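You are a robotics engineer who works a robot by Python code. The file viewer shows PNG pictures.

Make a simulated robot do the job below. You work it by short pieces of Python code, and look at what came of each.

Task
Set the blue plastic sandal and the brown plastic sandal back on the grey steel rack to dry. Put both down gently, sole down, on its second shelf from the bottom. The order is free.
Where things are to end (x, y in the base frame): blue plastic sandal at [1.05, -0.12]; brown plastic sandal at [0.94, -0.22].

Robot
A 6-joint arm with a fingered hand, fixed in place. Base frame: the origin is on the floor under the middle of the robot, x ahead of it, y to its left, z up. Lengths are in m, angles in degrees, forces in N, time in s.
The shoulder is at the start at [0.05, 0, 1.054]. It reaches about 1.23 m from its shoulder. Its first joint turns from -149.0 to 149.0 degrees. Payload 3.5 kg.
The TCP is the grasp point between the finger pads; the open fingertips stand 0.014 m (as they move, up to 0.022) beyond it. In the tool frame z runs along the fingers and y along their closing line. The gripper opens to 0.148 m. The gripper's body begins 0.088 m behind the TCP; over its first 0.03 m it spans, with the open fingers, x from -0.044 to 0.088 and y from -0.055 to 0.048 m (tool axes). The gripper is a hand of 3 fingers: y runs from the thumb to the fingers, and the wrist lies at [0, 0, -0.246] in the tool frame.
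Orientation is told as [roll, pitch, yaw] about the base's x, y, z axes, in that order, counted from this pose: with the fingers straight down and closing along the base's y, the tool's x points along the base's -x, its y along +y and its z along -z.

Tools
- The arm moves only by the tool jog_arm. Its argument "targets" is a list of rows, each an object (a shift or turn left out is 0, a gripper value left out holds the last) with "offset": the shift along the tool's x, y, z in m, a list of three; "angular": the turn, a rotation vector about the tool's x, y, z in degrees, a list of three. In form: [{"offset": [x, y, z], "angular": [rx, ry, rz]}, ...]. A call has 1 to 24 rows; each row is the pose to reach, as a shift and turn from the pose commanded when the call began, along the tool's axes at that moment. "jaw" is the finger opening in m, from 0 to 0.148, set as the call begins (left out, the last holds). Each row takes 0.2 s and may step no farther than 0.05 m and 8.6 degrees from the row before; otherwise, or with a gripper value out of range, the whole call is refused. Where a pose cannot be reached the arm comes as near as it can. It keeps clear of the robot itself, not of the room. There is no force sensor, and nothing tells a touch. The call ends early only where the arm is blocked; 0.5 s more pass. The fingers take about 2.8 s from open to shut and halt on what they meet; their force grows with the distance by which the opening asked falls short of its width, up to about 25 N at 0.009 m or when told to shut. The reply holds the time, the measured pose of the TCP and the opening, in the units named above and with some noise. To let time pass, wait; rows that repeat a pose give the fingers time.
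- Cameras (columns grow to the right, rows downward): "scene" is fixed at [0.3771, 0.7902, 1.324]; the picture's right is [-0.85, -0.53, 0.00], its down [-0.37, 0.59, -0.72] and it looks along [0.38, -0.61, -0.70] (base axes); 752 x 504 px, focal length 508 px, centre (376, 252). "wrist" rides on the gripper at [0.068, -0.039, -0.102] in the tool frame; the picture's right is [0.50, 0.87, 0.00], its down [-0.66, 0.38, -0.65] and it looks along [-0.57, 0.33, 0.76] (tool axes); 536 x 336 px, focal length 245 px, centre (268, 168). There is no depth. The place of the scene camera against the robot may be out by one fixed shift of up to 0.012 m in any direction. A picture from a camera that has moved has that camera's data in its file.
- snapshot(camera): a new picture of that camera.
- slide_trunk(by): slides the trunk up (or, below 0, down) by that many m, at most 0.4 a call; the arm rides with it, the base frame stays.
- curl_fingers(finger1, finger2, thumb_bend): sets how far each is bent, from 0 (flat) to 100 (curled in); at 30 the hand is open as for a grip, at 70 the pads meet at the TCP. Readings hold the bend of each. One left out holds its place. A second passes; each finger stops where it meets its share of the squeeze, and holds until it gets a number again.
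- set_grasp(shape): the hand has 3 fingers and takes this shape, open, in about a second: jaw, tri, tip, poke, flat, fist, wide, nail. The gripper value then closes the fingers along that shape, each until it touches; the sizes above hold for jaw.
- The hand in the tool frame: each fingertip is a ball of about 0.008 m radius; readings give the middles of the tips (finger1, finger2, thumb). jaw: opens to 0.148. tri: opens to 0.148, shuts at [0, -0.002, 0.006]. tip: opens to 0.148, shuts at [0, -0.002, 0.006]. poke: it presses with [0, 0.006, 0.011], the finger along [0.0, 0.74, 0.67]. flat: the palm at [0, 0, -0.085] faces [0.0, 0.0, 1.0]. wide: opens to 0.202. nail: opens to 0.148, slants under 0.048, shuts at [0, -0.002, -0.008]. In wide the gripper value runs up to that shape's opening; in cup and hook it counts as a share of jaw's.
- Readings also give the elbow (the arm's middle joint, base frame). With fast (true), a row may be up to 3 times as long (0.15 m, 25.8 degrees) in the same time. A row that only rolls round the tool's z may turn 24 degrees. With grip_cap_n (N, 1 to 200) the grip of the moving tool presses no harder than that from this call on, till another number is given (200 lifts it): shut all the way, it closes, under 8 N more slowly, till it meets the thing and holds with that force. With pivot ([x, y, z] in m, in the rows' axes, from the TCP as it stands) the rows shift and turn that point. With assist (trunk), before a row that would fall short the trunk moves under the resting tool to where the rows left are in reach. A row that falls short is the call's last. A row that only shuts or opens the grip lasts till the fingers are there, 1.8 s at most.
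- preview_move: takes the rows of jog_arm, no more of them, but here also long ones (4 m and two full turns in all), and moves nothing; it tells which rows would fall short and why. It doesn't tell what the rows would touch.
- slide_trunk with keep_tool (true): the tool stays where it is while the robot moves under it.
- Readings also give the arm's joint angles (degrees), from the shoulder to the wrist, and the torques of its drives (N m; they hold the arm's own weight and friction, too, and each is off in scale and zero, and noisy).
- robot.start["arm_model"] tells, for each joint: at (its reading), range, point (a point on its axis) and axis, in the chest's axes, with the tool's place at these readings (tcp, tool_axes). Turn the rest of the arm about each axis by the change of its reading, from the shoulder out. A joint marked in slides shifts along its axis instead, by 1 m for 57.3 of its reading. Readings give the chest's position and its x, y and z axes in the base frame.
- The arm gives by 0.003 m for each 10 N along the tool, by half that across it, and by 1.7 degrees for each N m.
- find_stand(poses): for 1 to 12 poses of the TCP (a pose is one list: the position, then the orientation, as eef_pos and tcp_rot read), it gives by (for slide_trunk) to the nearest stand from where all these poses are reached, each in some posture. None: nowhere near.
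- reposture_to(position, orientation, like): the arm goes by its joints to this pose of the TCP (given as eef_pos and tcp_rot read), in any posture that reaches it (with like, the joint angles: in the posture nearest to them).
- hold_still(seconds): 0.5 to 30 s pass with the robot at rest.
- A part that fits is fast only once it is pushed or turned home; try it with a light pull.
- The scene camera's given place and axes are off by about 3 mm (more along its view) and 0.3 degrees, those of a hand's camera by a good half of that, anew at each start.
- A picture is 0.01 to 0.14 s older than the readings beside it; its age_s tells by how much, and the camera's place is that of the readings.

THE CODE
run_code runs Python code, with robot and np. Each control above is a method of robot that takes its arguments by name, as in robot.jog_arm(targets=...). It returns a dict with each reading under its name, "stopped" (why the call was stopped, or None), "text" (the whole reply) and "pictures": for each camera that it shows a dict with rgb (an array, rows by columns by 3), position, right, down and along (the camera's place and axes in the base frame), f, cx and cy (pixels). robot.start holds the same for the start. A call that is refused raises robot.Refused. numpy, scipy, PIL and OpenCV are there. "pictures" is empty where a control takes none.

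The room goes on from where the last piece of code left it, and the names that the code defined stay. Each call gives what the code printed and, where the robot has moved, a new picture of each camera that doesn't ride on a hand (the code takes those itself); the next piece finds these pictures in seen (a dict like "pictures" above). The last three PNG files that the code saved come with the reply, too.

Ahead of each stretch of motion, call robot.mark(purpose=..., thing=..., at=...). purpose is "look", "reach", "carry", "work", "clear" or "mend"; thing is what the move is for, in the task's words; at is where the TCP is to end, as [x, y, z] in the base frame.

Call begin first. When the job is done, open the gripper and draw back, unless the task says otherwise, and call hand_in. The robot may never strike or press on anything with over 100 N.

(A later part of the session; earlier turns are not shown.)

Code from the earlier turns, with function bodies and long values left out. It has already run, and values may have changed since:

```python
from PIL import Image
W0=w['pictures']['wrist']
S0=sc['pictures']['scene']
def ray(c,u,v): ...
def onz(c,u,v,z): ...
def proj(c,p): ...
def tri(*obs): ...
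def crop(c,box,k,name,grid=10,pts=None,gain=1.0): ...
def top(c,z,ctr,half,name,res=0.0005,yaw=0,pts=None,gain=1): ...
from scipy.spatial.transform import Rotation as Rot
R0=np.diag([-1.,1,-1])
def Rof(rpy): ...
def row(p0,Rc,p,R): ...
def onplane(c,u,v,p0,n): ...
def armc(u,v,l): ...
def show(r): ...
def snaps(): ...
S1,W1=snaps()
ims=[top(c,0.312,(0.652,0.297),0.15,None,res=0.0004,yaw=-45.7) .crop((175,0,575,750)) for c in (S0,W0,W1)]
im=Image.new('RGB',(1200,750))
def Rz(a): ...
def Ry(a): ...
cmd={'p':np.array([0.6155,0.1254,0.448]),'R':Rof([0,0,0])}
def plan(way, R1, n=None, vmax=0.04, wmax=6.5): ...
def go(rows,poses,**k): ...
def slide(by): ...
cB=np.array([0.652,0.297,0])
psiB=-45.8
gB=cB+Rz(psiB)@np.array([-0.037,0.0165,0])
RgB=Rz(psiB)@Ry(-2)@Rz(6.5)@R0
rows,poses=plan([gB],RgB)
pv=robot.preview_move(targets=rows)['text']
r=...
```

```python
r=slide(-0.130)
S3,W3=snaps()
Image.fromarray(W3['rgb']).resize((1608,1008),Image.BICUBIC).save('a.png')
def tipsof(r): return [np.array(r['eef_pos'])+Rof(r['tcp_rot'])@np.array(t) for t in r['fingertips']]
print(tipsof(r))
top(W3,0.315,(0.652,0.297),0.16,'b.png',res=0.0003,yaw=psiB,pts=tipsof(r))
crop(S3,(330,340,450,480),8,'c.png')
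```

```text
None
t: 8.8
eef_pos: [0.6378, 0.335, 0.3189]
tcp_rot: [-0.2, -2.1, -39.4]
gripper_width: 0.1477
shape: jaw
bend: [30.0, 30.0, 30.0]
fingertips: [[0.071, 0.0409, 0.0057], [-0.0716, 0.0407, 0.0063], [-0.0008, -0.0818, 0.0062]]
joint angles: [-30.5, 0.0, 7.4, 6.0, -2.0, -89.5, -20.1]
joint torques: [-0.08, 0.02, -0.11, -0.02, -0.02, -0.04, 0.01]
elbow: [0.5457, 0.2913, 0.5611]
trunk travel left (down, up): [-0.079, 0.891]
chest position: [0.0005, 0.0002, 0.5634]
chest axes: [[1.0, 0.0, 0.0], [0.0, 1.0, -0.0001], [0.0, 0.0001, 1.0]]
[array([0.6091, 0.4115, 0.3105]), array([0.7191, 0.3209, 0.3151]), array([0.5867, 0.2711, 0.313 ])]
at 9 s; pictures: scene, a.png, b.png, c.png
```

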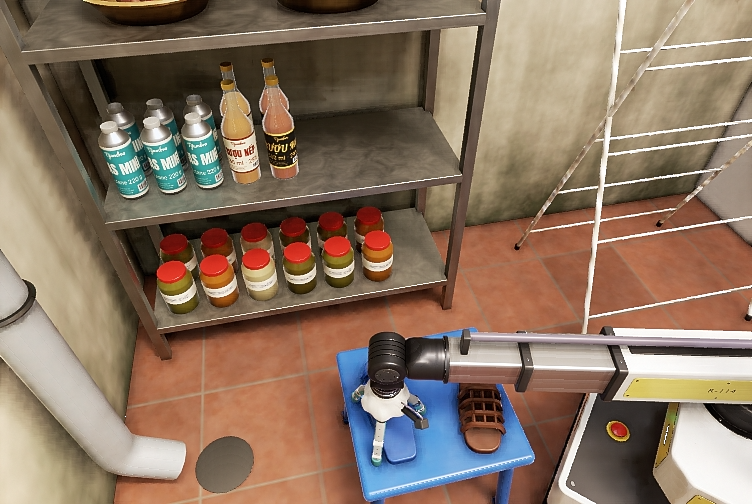

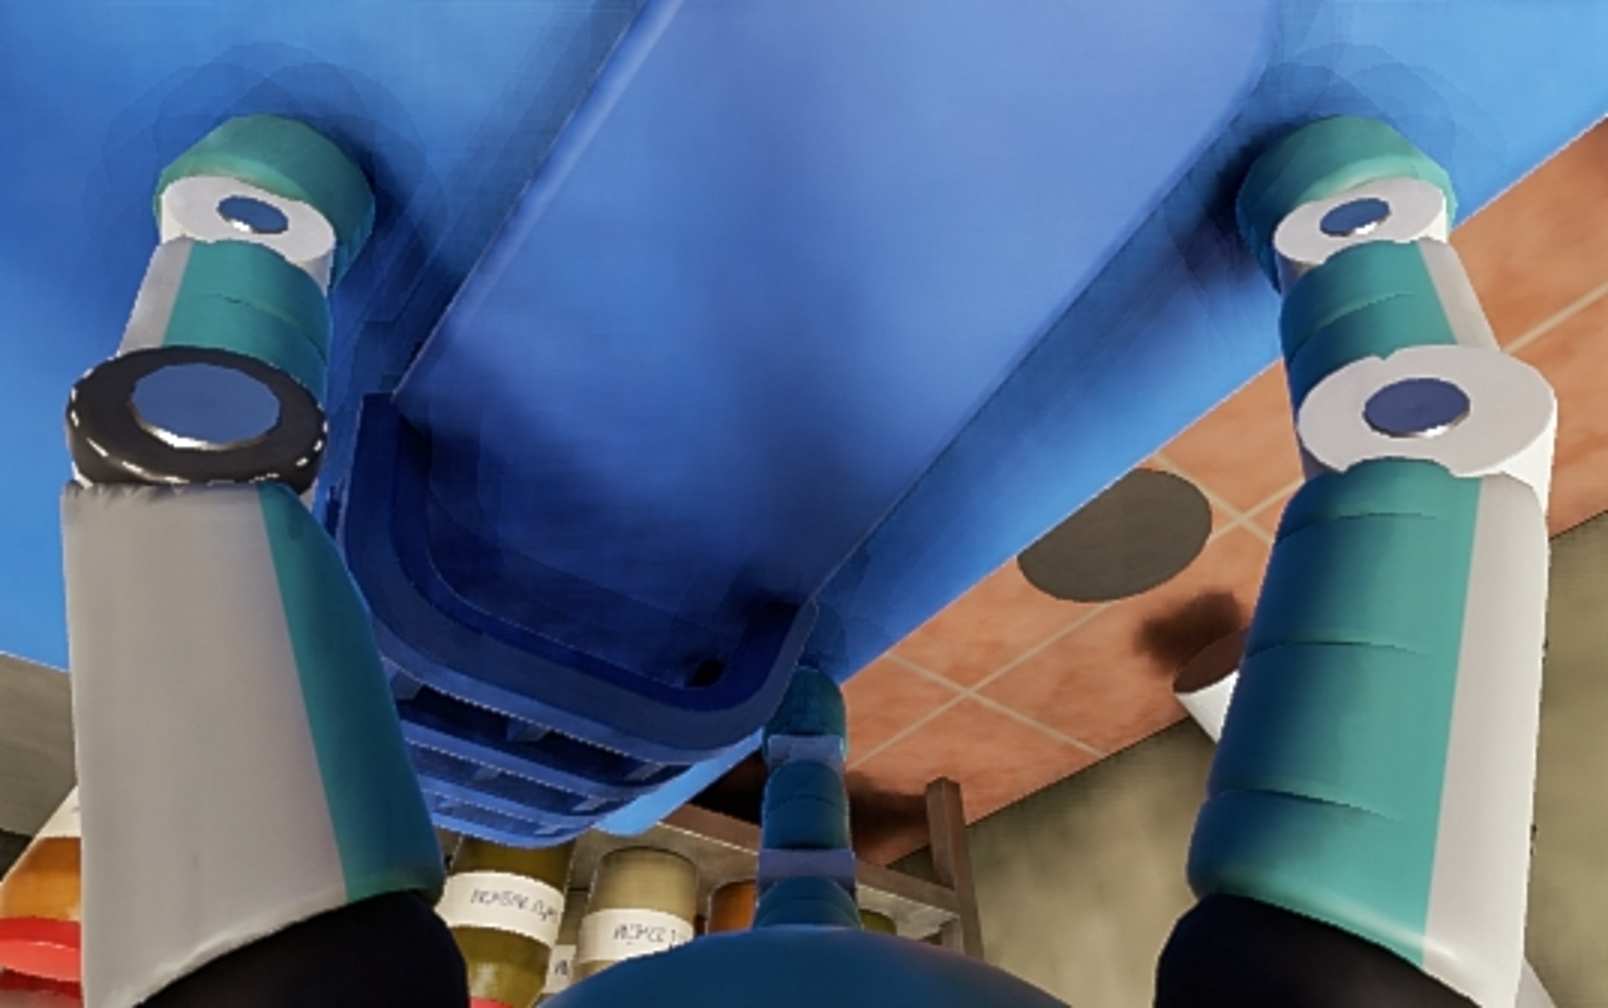

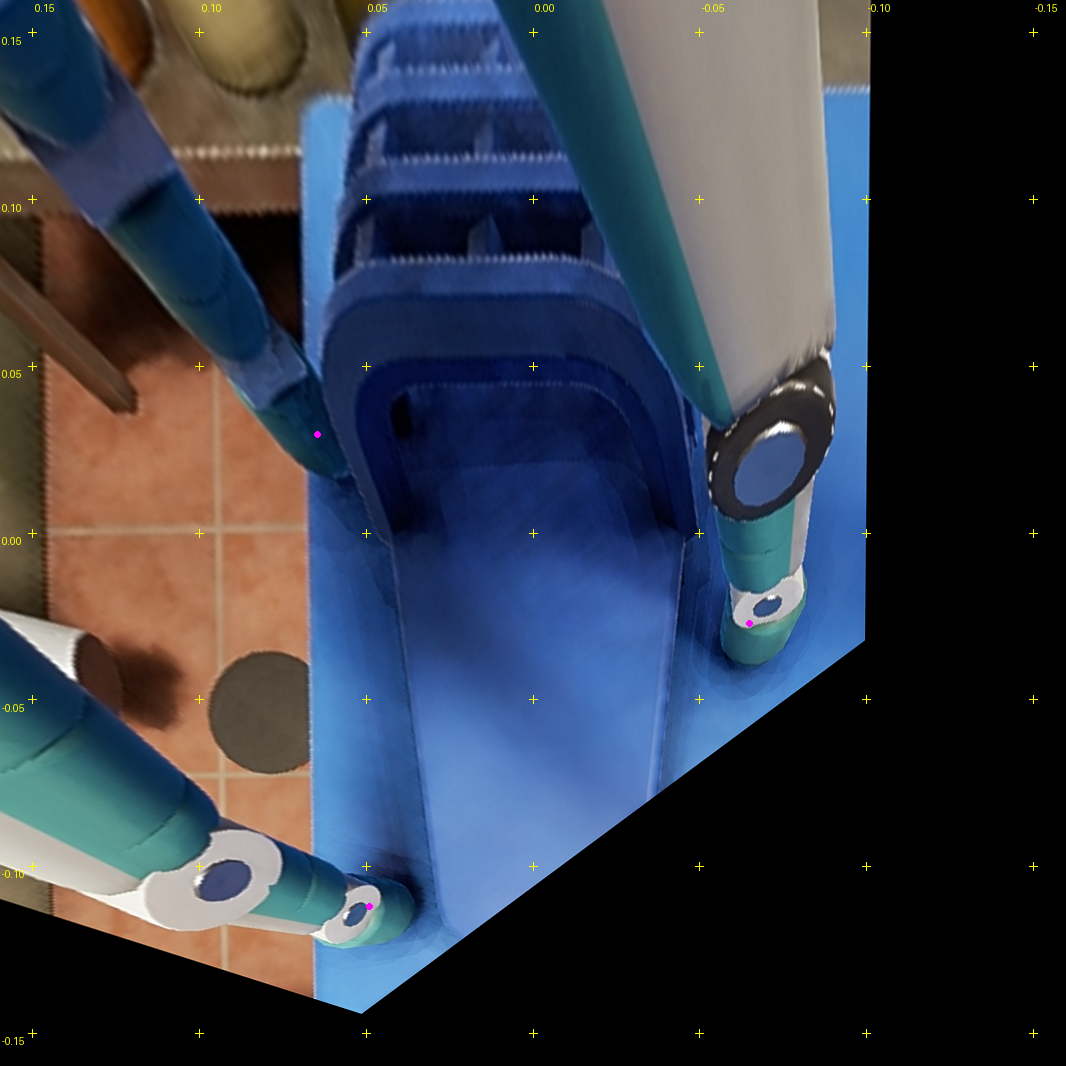

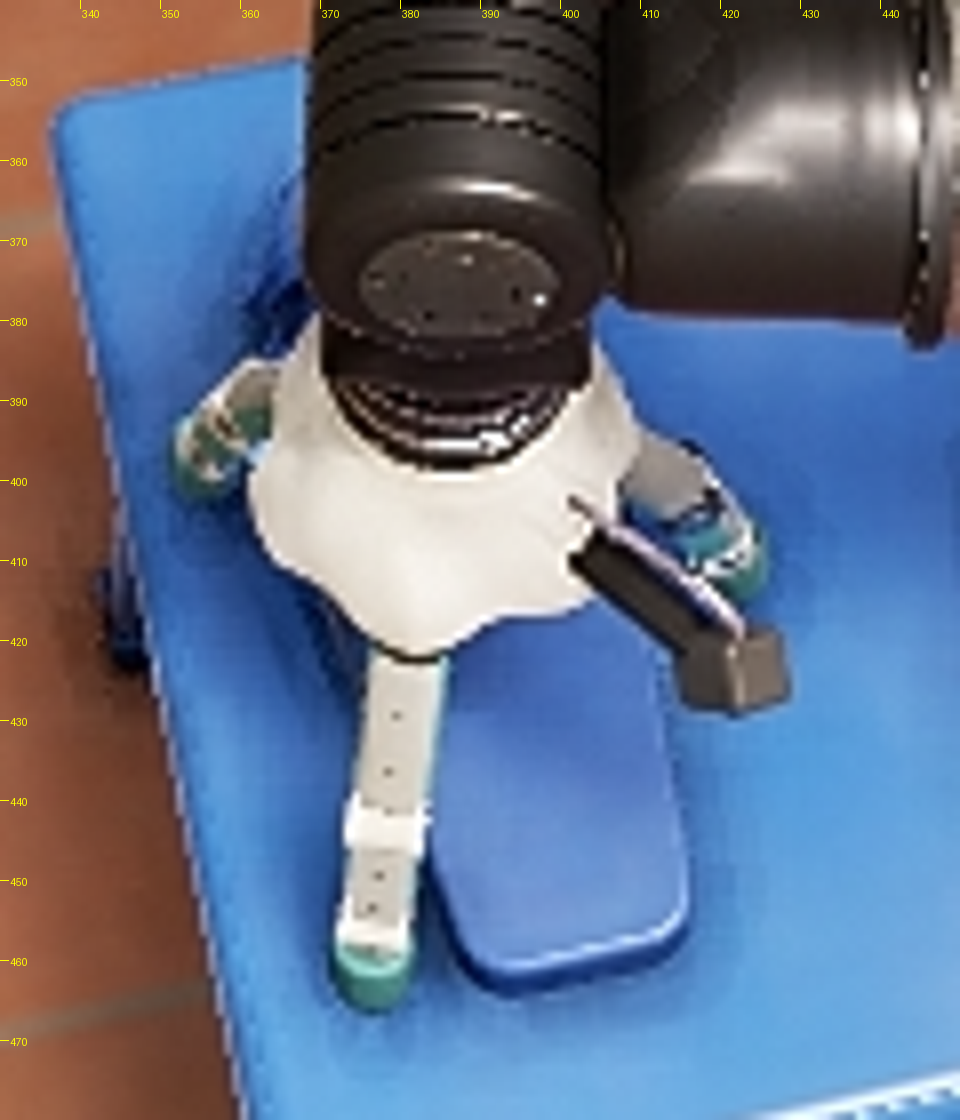

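```python
Z={'offset':[0,0,0],'angular':[0,0,0]}
r=robot.jog_arm(targets=[Z],jaw=0.0,grip_cap_n=14); print(r['stopped']); show(r)
S4,W4=snaps()
print(tipsof(r), [Rz(-psiB)@(t-cB) for t in tipsof(r)])
Image.fromarray(W4['rgb']).resize((1608,1008),Image.BICUBIC).save('a.png')
top(W4,0.315,(0.652,0.297),0.16,'b.png',res=0.0003,yaw=psiB,pts=tipsof(r))
crop(S4,(330,340,450,480),8,'c.png')
```

```text
None
t: 11.2
eef_pos: [0.6379, 0.3349, 0.319]
tcp_rot: [-0.2, -2.1, -39.4]
gripper_width: 0.1068
shape: jaw
bend: [43.0, 42.0, 39.0]
fingertips: [[0.0498, 0.0281, 0.006], [-0.0505, 0.0303, 0.0061], [-0.0005, -0.0681, 0.006]]
joint angles: [-30.5, 0.0, 7.4, 6.0, -2.0, -89.5, -20.1]
joint torques: [-0.03, 0.02, -0.25, -0.15, 0.03, -0.11, 0.01]
elbow: [0.5457, 0.2913, 0.5611]
joints allow a turn about the tool's z of: [190.0, -150.0]
trunk travel left (down, up): [-0.079, 0.891]
chest position: [0.0005, 0.0002, 0.5634]
chest axes: [[1.0, 0.0, 0.0], [0.0, 1.0, -0.0001], [0.0, 0.0001, 1.0]]
[array([0.6174, 0.388 , 0.3111]), array([0.6963, 0.3261, 0.3146]), array([0.5952, 0.2818, 0.3133])] [array([-0.0894,  0.0387,  0.3111]), array([0.01  , 0.0521, 0.3146]), array([-0.0287, -0.0513,  0.3133])]
at 11 s; pictures: scene, a.png, b.png, c.png
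```

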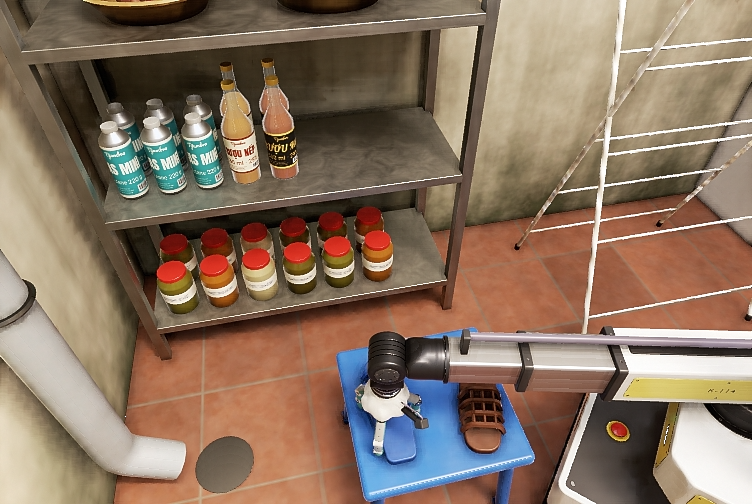

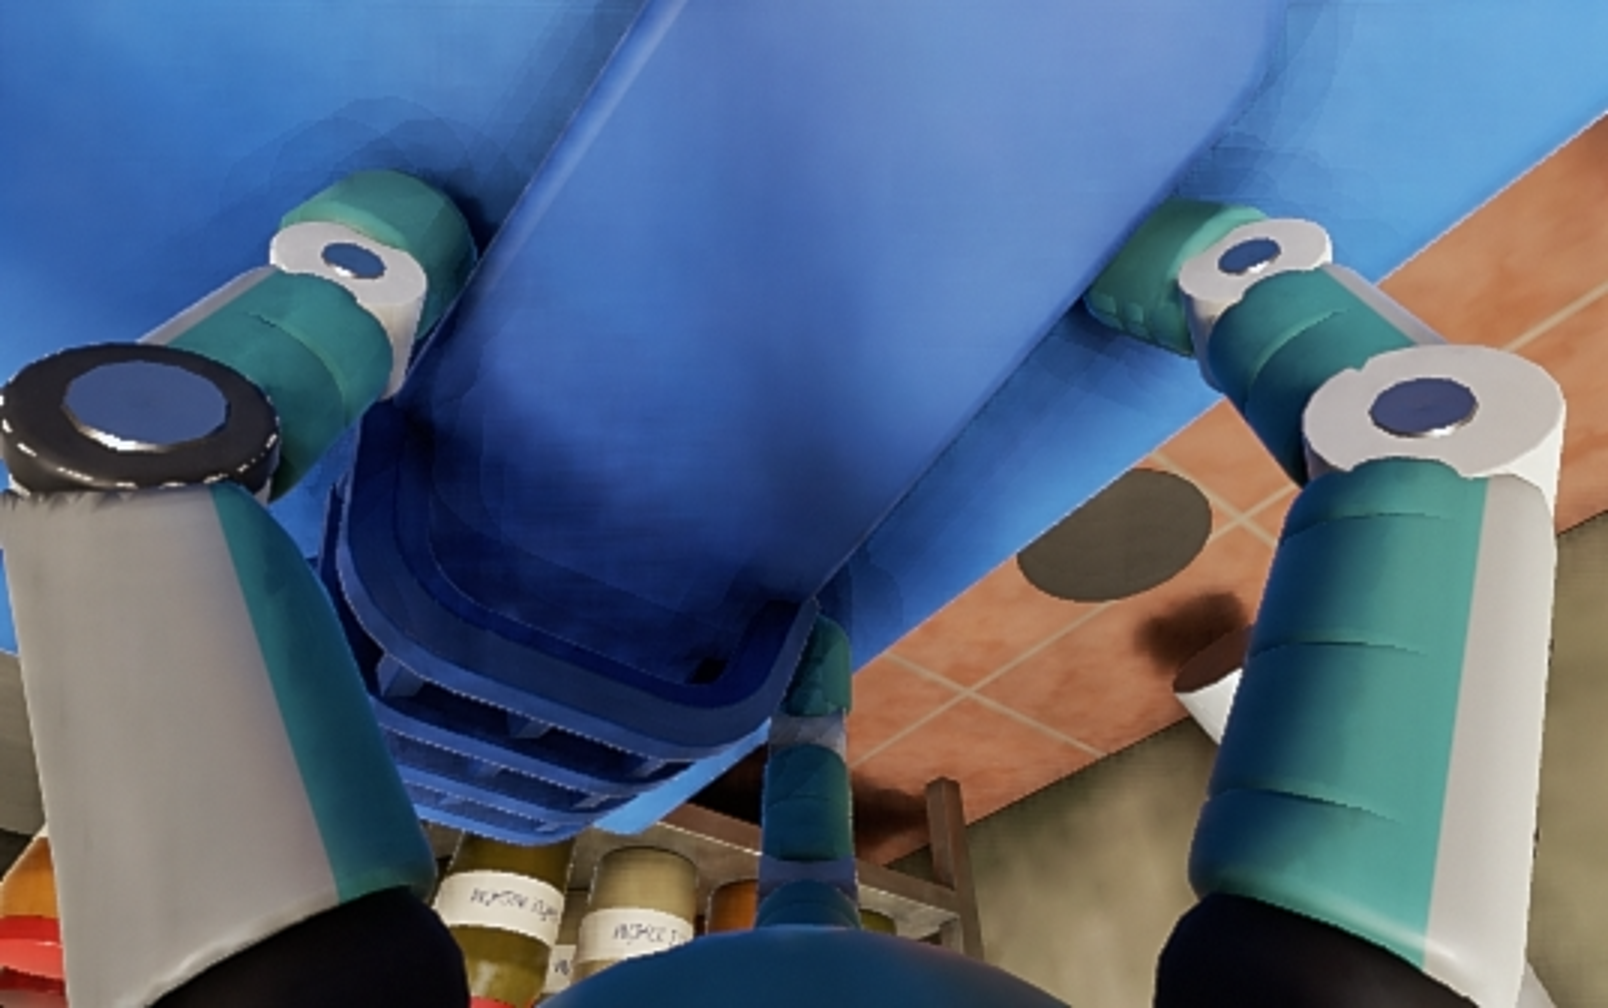

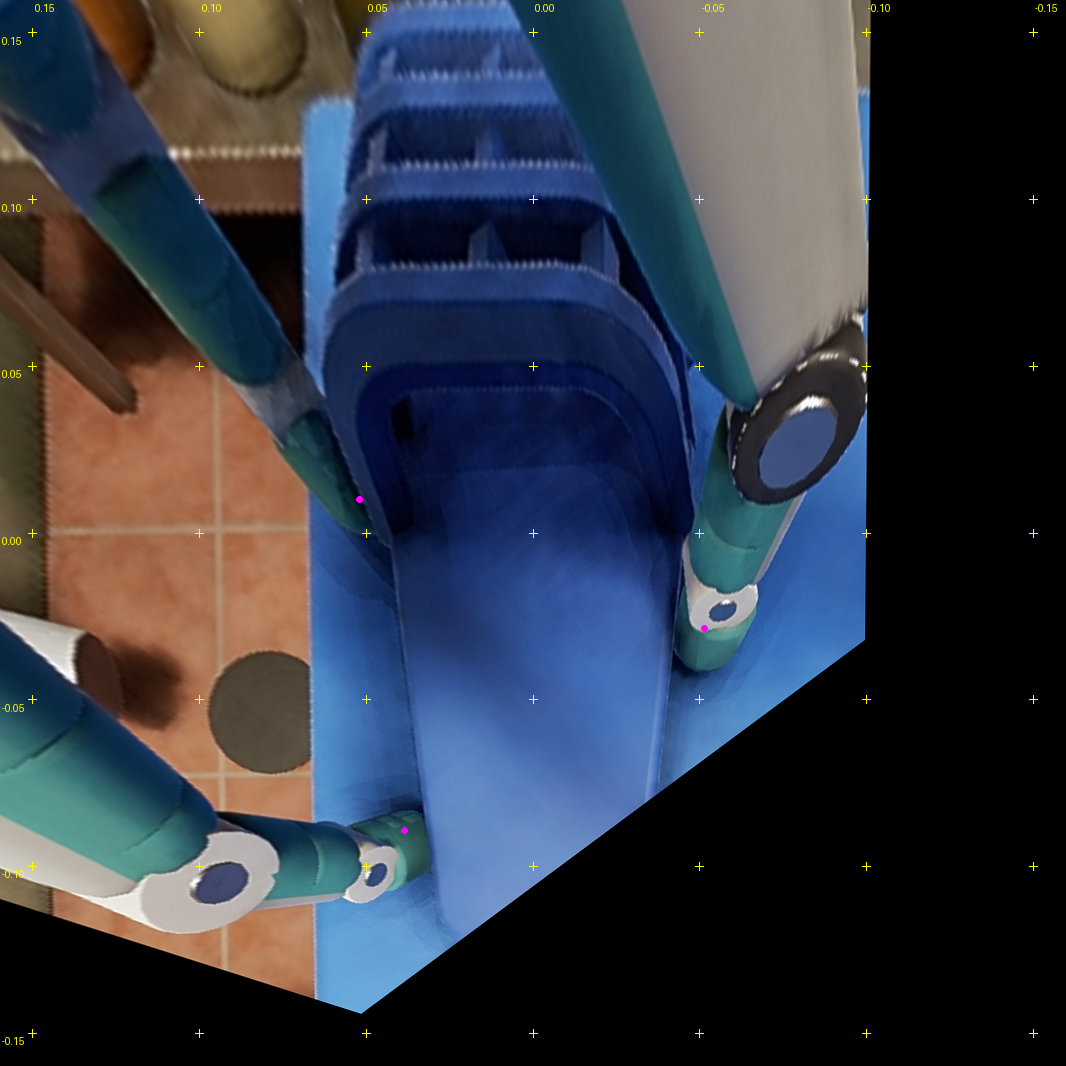

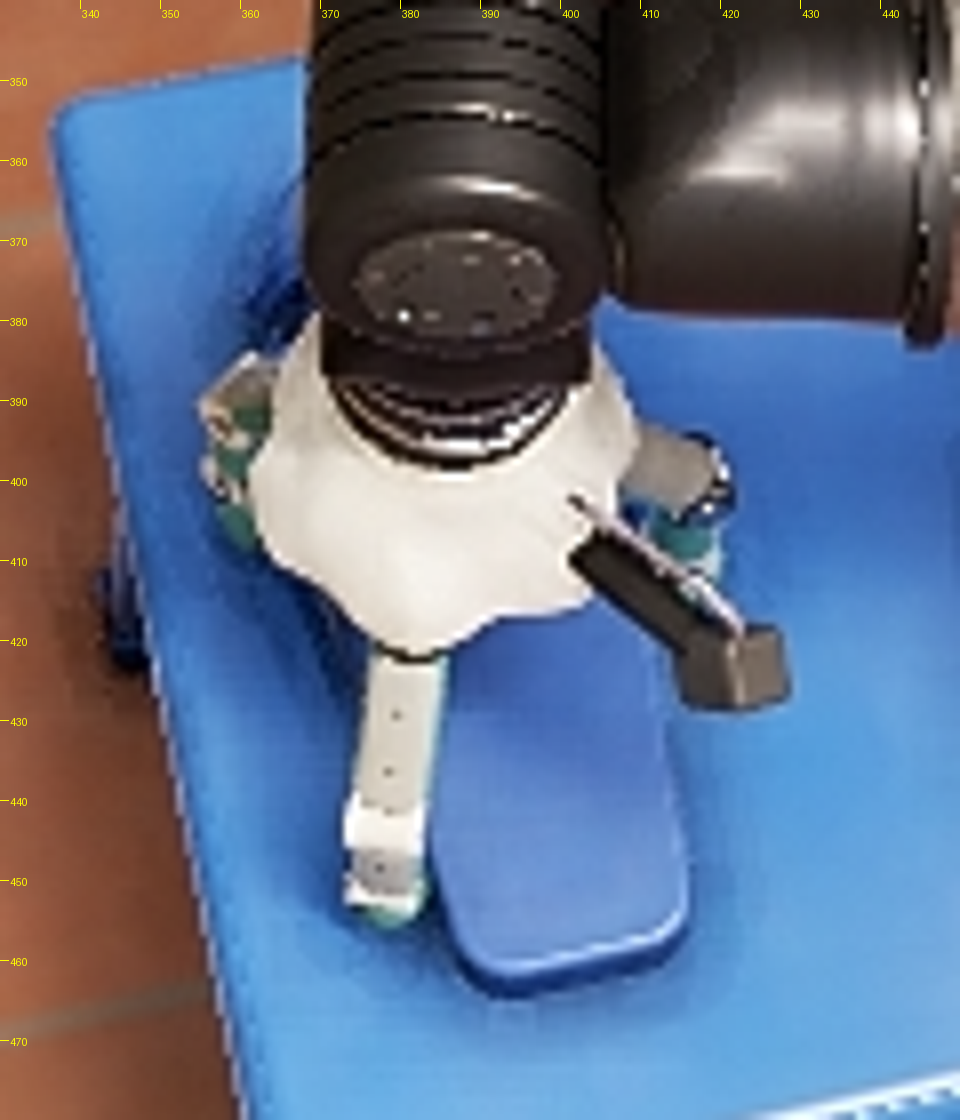

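```python
robot.mark(purpose='mend',thing='blue plastic sandal',at=[0.638,0.335,0.3125])
r=robot.jog_arm(targets=[Z],jaw=0.134); print(r['gripper_width'],r['fingertips'])
r=slide(-0.0065)
r=robot.jog_arm(targets=[Z],jaw=0.0,grip_cap_n=14); print(r['stopped']); show(r)
S5,W5=snaps(); rg=r
print([Rz(-psiB)@(t-cB) for t in tipsof(r)])
Image.fromarray(W5['rgb']).resize((1608,1008),Image.BICUBIC).save('a.png')
top(W5,0.315,(0.652,0.297),0.16,'b.png',res=0.0003,yaw=psiB,pts=tipsof(r))
```

```text
0.1346 [[0.0652, 0.0366, 0.0063], [-0.0647, 0.0378, 0.0062], [0.0006, -0.0762, 0.0056]]
None
t: 13.1
eef_pos: [0.6387, 0.3338, 0.3131]
tcp_rot: [0.2, -0.5, -39.4]
gripper_width: 0.1342
shape: jaw
bend: [33.0, 34.0, 34.0]
fingertips: [[0.0663, 0.0385, 0.0054], [-0.0647, 0.0378, 0.0062], [0.0006, -0.0762, 0.0056]]
joint angles: [-29.8, 0.0, 7.4, 6.1, -0.4, -89.8, -20.8]
joint torques: [-3.09, 0.02, -0.76, -0.67, 0.34, 0.04, 0.02]
elbow: [0.5498, 0.2843, 0.5591]
trunk travel left (down, up): [-0.072, 0.898]
chest position: [-0.0012, -0.0001, 0.5573]
chest axes: [[1.0, -0.0007, 0.0011], [0.0007, 1.0, 0.0007], [-0.0011, -0.0007, 1.0]]
None
t: 13.9
eef_pos: [0.6352, 0.3353, 0.3131]
tcp_rot: [0.0, -0.8, -39.2]
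gripper_width: 0.1268
shape: jaw
bend: [34.0, 36.0, 35.0]
fingertips: [[0.065, 0.0375, 0.0037], [-0.061, 0.0349, 0.0057], [0.0005, -0.0737, 0.0043]]
joint angles: [-30.1, 0.0, 7.4, 6.0, -0.8, -89.7, -20.5]
joint torques: [-0.97, 0.03, -0.27, -0.21, -0.5, 0.11, 0.02]
elbow: [0.5457, 0.2901, 0.5576]
joints allow a turn about the tool's z of: [190.0, -150.0]
trunk travel left (down, up): [-0.072, 0.898]
chest position: [-0.0013, 0.0, 0.5572]
chest axes: [[1.0, 0.0006, 0.001], [-0.0006, 1.0, 0.0005], [-0.001, -0.0005, 1.0]]
[array([-0.108 ,  0.0444,  0.3085]), array([0.0175, 0.0563, 0.3083]), array([-0.0311, -0.0586,  0.3088])]
at 14 s; pictures: scene, a.png, b.png
```

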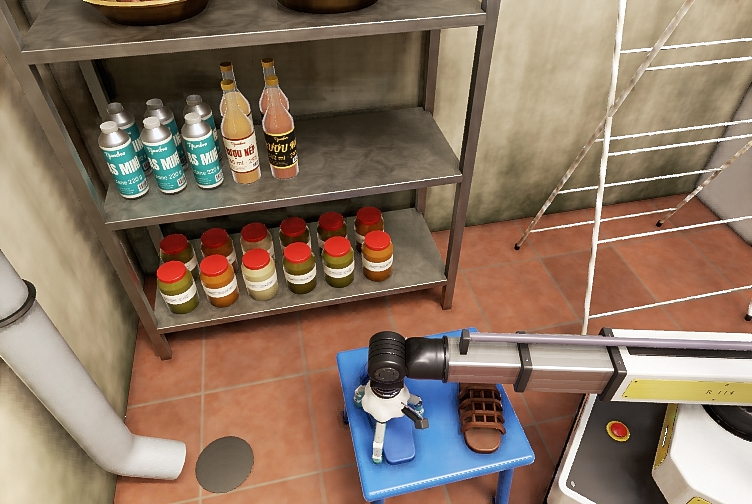

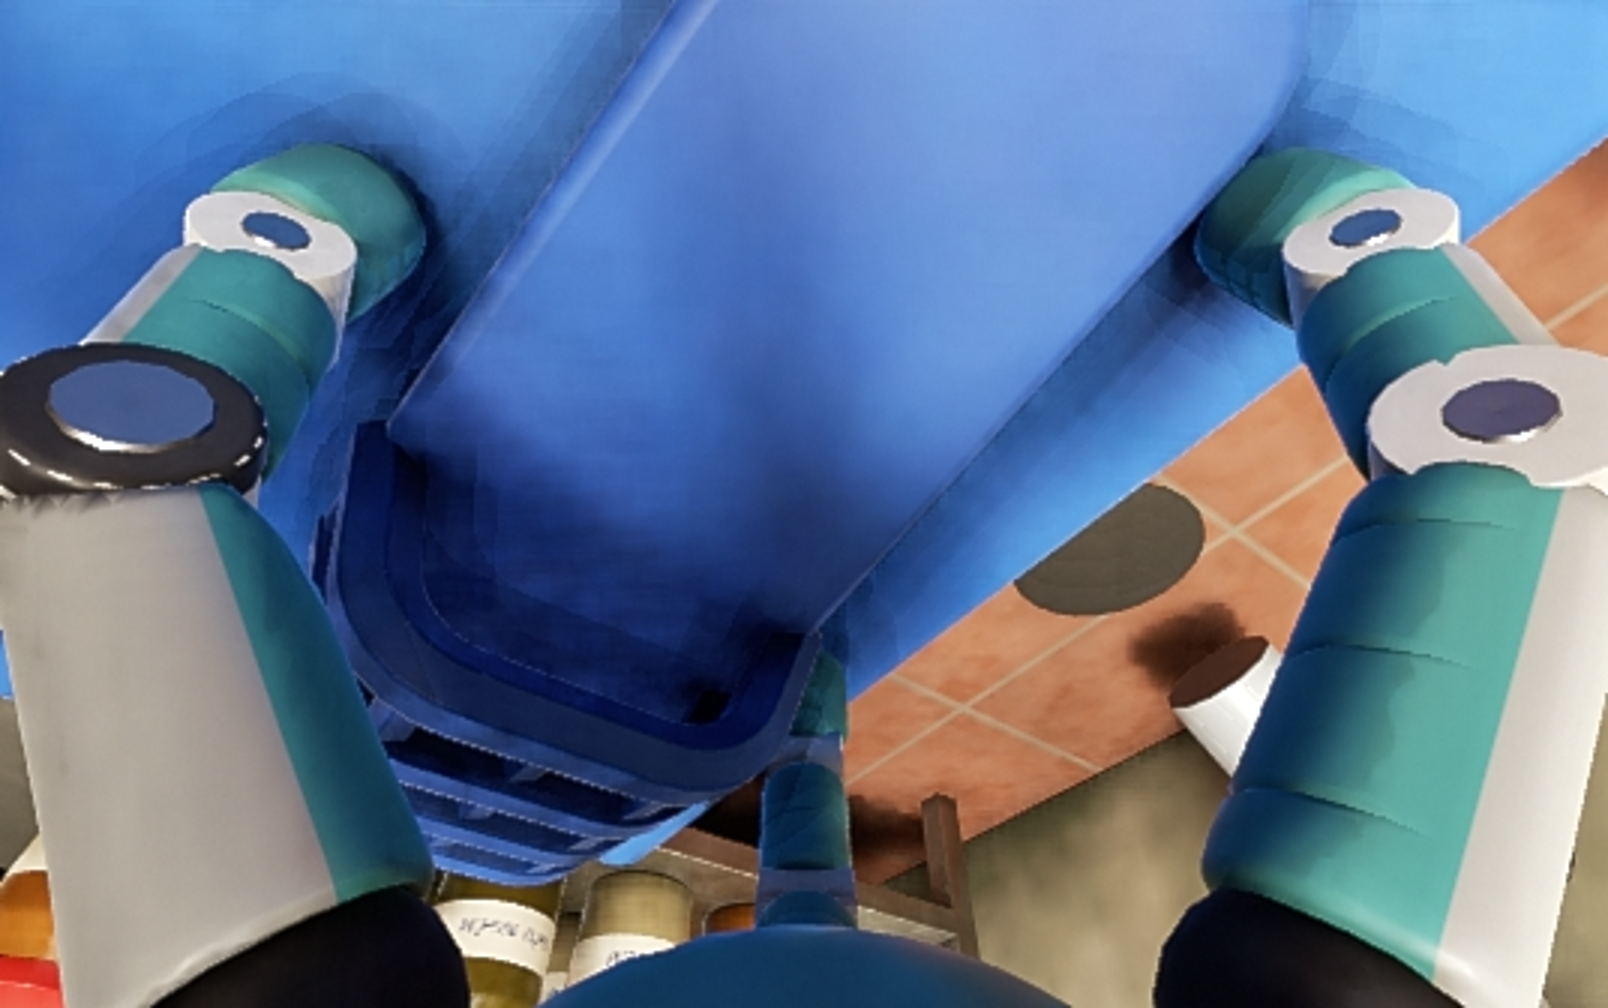

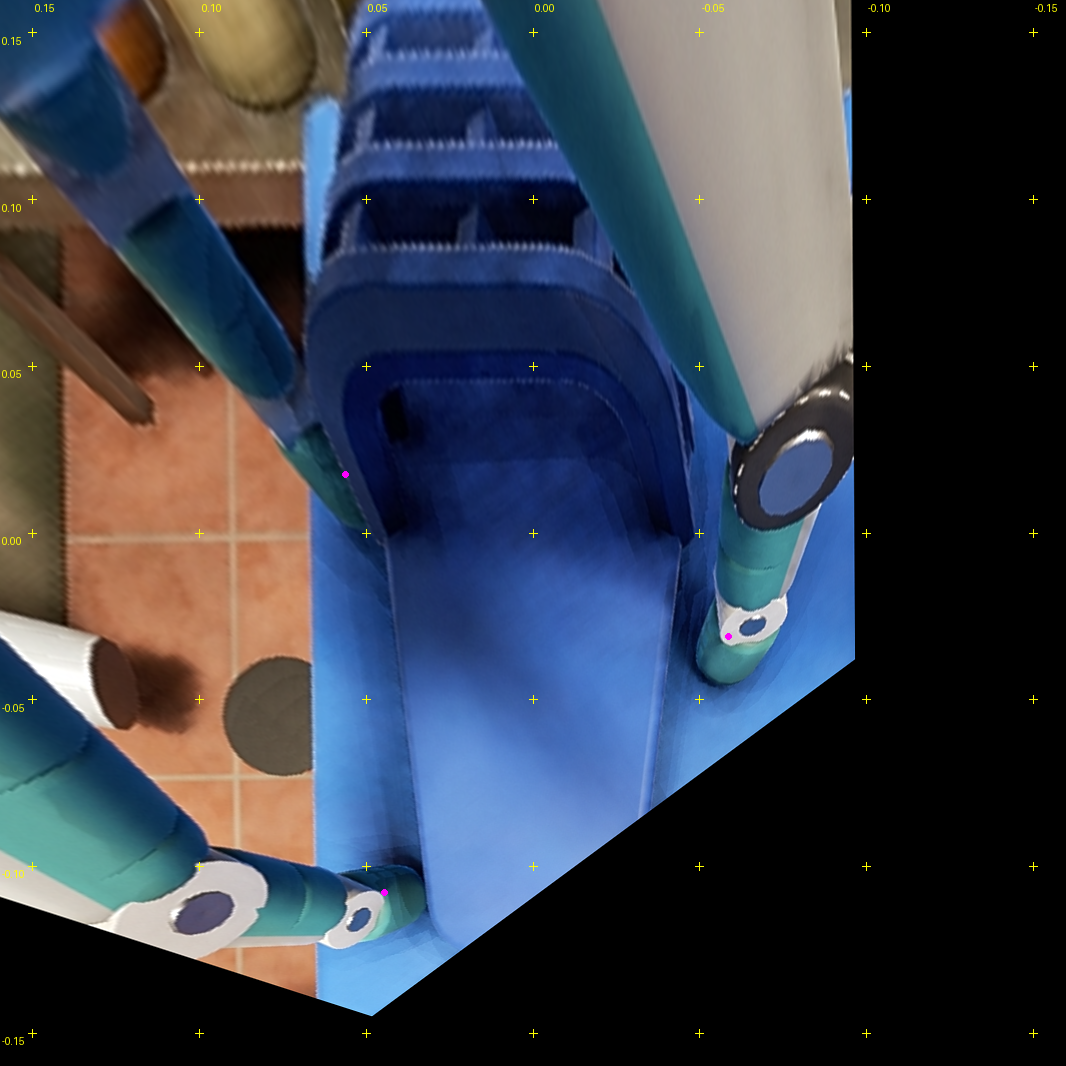

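```python
robot.mark(purpose='mend',thing='blue plastic sandal',at=[0.638,0.335,0.3175])
r=slide(0.005)
print([Rz(-psiB)@(t-cB) for t in tipsof(r)])
S5,W5=snaps(); rg=r
Image.fromarray(W5['rgb']).resize((1608,1008),Image.BICUBIC).save('a.png')
top(W5,0.316,(0.652,0.297),0.16,'b.png',res=0.0003,yaw=psiB,pts=tipsof(r))
```

```text
None
t: 14.8
eef_pos: [0.638, 0.3351, 0.3161]
tcp_rot: [-0.2, -1.9, -39.5]
gripper_width: 0.1101
shape: jaw
bend: [41.0, 42.0, 39.0]
fingertips: [[0.0528, 0.0296, 0.0059], [-0.052, 0.0301, 0.0057], [-0.001, -0.0679, 0.0064]]
joint angles: [-30.4, 0.0, 7.4, 6.0, -1.9, -89.5, -20.2]
joint torques: [-0.33, 0.02, -0.68, -0.57, -0.14, -0.08, 0.04]
elbow: [0.5454, 0.2922, 0.5587]
trunk travel left (down, up): [-0.077, 0.893]
chest position: [-0.0002, 0.0003, 0.5619]
chest axes: [[1.0, 0.0001, 0.0], [-0.0001, 1.0, -0.0001], [0.0, 0.0001, 1.0]]
[array([-0.0926,  0.0402,  0.3083]), array([0.0115, 0.0521, 0.312 ]), array([-0.0284, -0.0509,  0.31  ])]
at 15 s; pictures: scene, a.png, b.png
```

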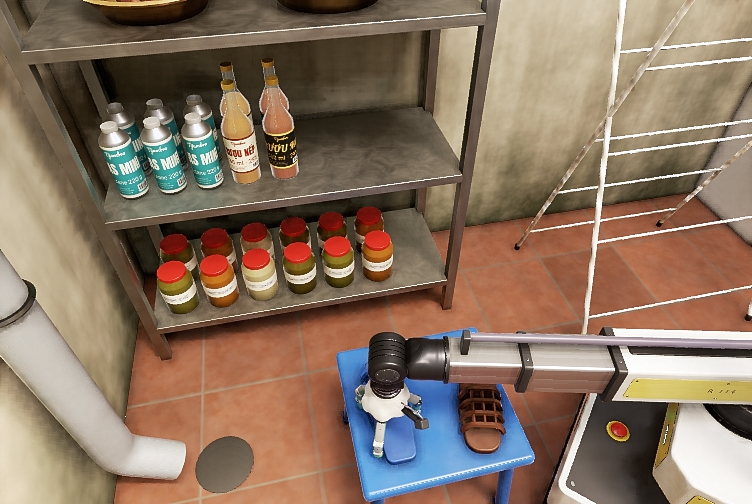

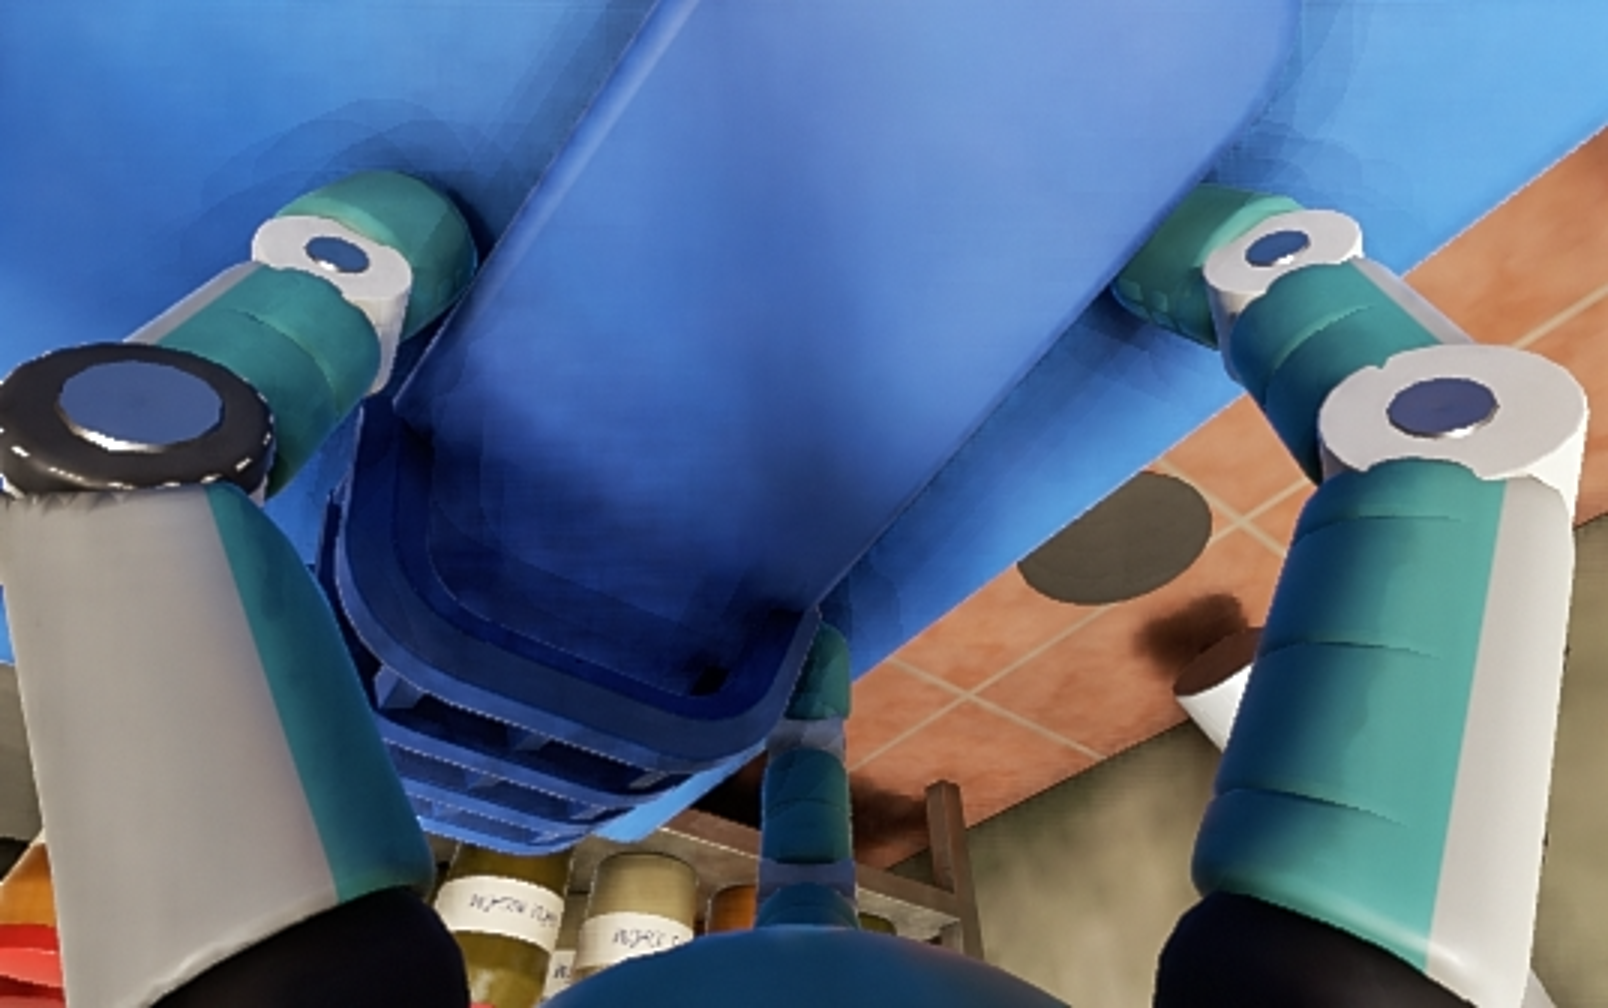

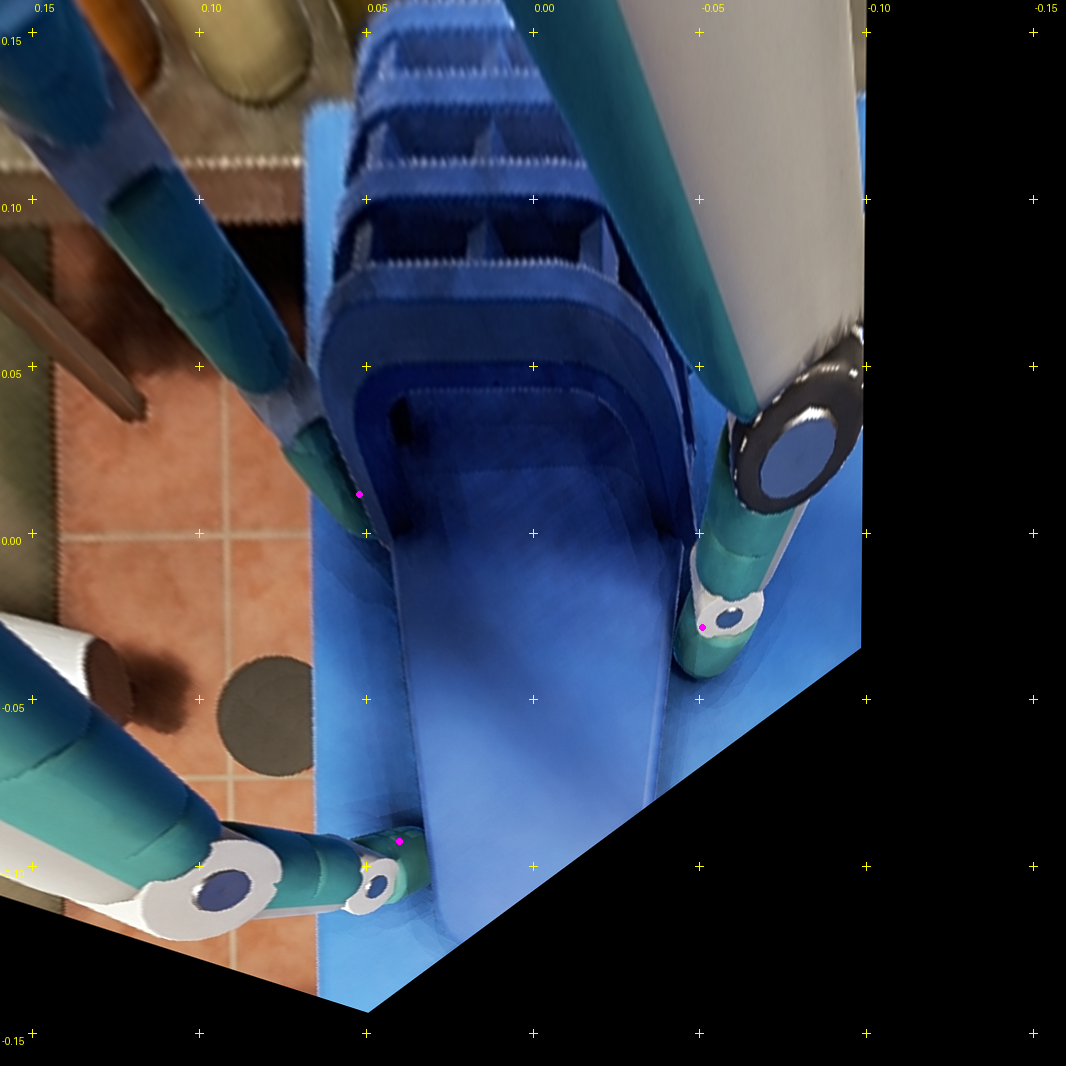

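```python
placeB=np.array([1.056,-0.126,0])
gB2=placeB+Rz(-45)@np.array([-0.037,0.0175,0])
robot.mark(purpose='carry',thing='blue plastic sandal',at=[float(gB2[0]),float(gB2[1]),0.567])
r=slide(0.03)
S6,W6=snaps()
Image.fromarray(W6['rgb']).resize((1608,1008),Image.BICUBIC).save('a.png')
top(W6,0.346,(0.652,0.297),0.16,'b.png',res=0.0003,yaw=psiB,pts=tipsof(r))
crop(S6,(330,330,450,480),8,'c.png')
```

```text
None
t: 15.8
eef_pos: [0.6382, 0.3344, 0.3464]
tcp_rot: [-0.2, -2.1, -39.3]
gripper_width: 0.0885
shape: jaw
bend: [50.0, 47.0, 44.0]
fingertips: [[0.0395, 0.0221, 0.006], [-0.044, 0.0261, 0.0062], [-0.0001, -0.0554, 0.0058]]
joint angles: [-30.5, 0.0, 7.4, 6.0, -2.1, -89.5, -20.1]
joint torques: [0.07, 0.02, -0.17, -0.06, -0.03, -0.04, 0.01]
elbow: [0.5479, 0.293, 0.5943]
trunk travel left (down, up): [-0.107, 0.863]
chest position: [-0.0004, -0.0009, 0.5936]
chest axes: [[1.0, 0.0, 0.0], [0.0, 1.0, -0.0001], [0.0, 0.0001, 1.0]]
at 16 s; pictures: scene, a.png, b.png, c.png
```

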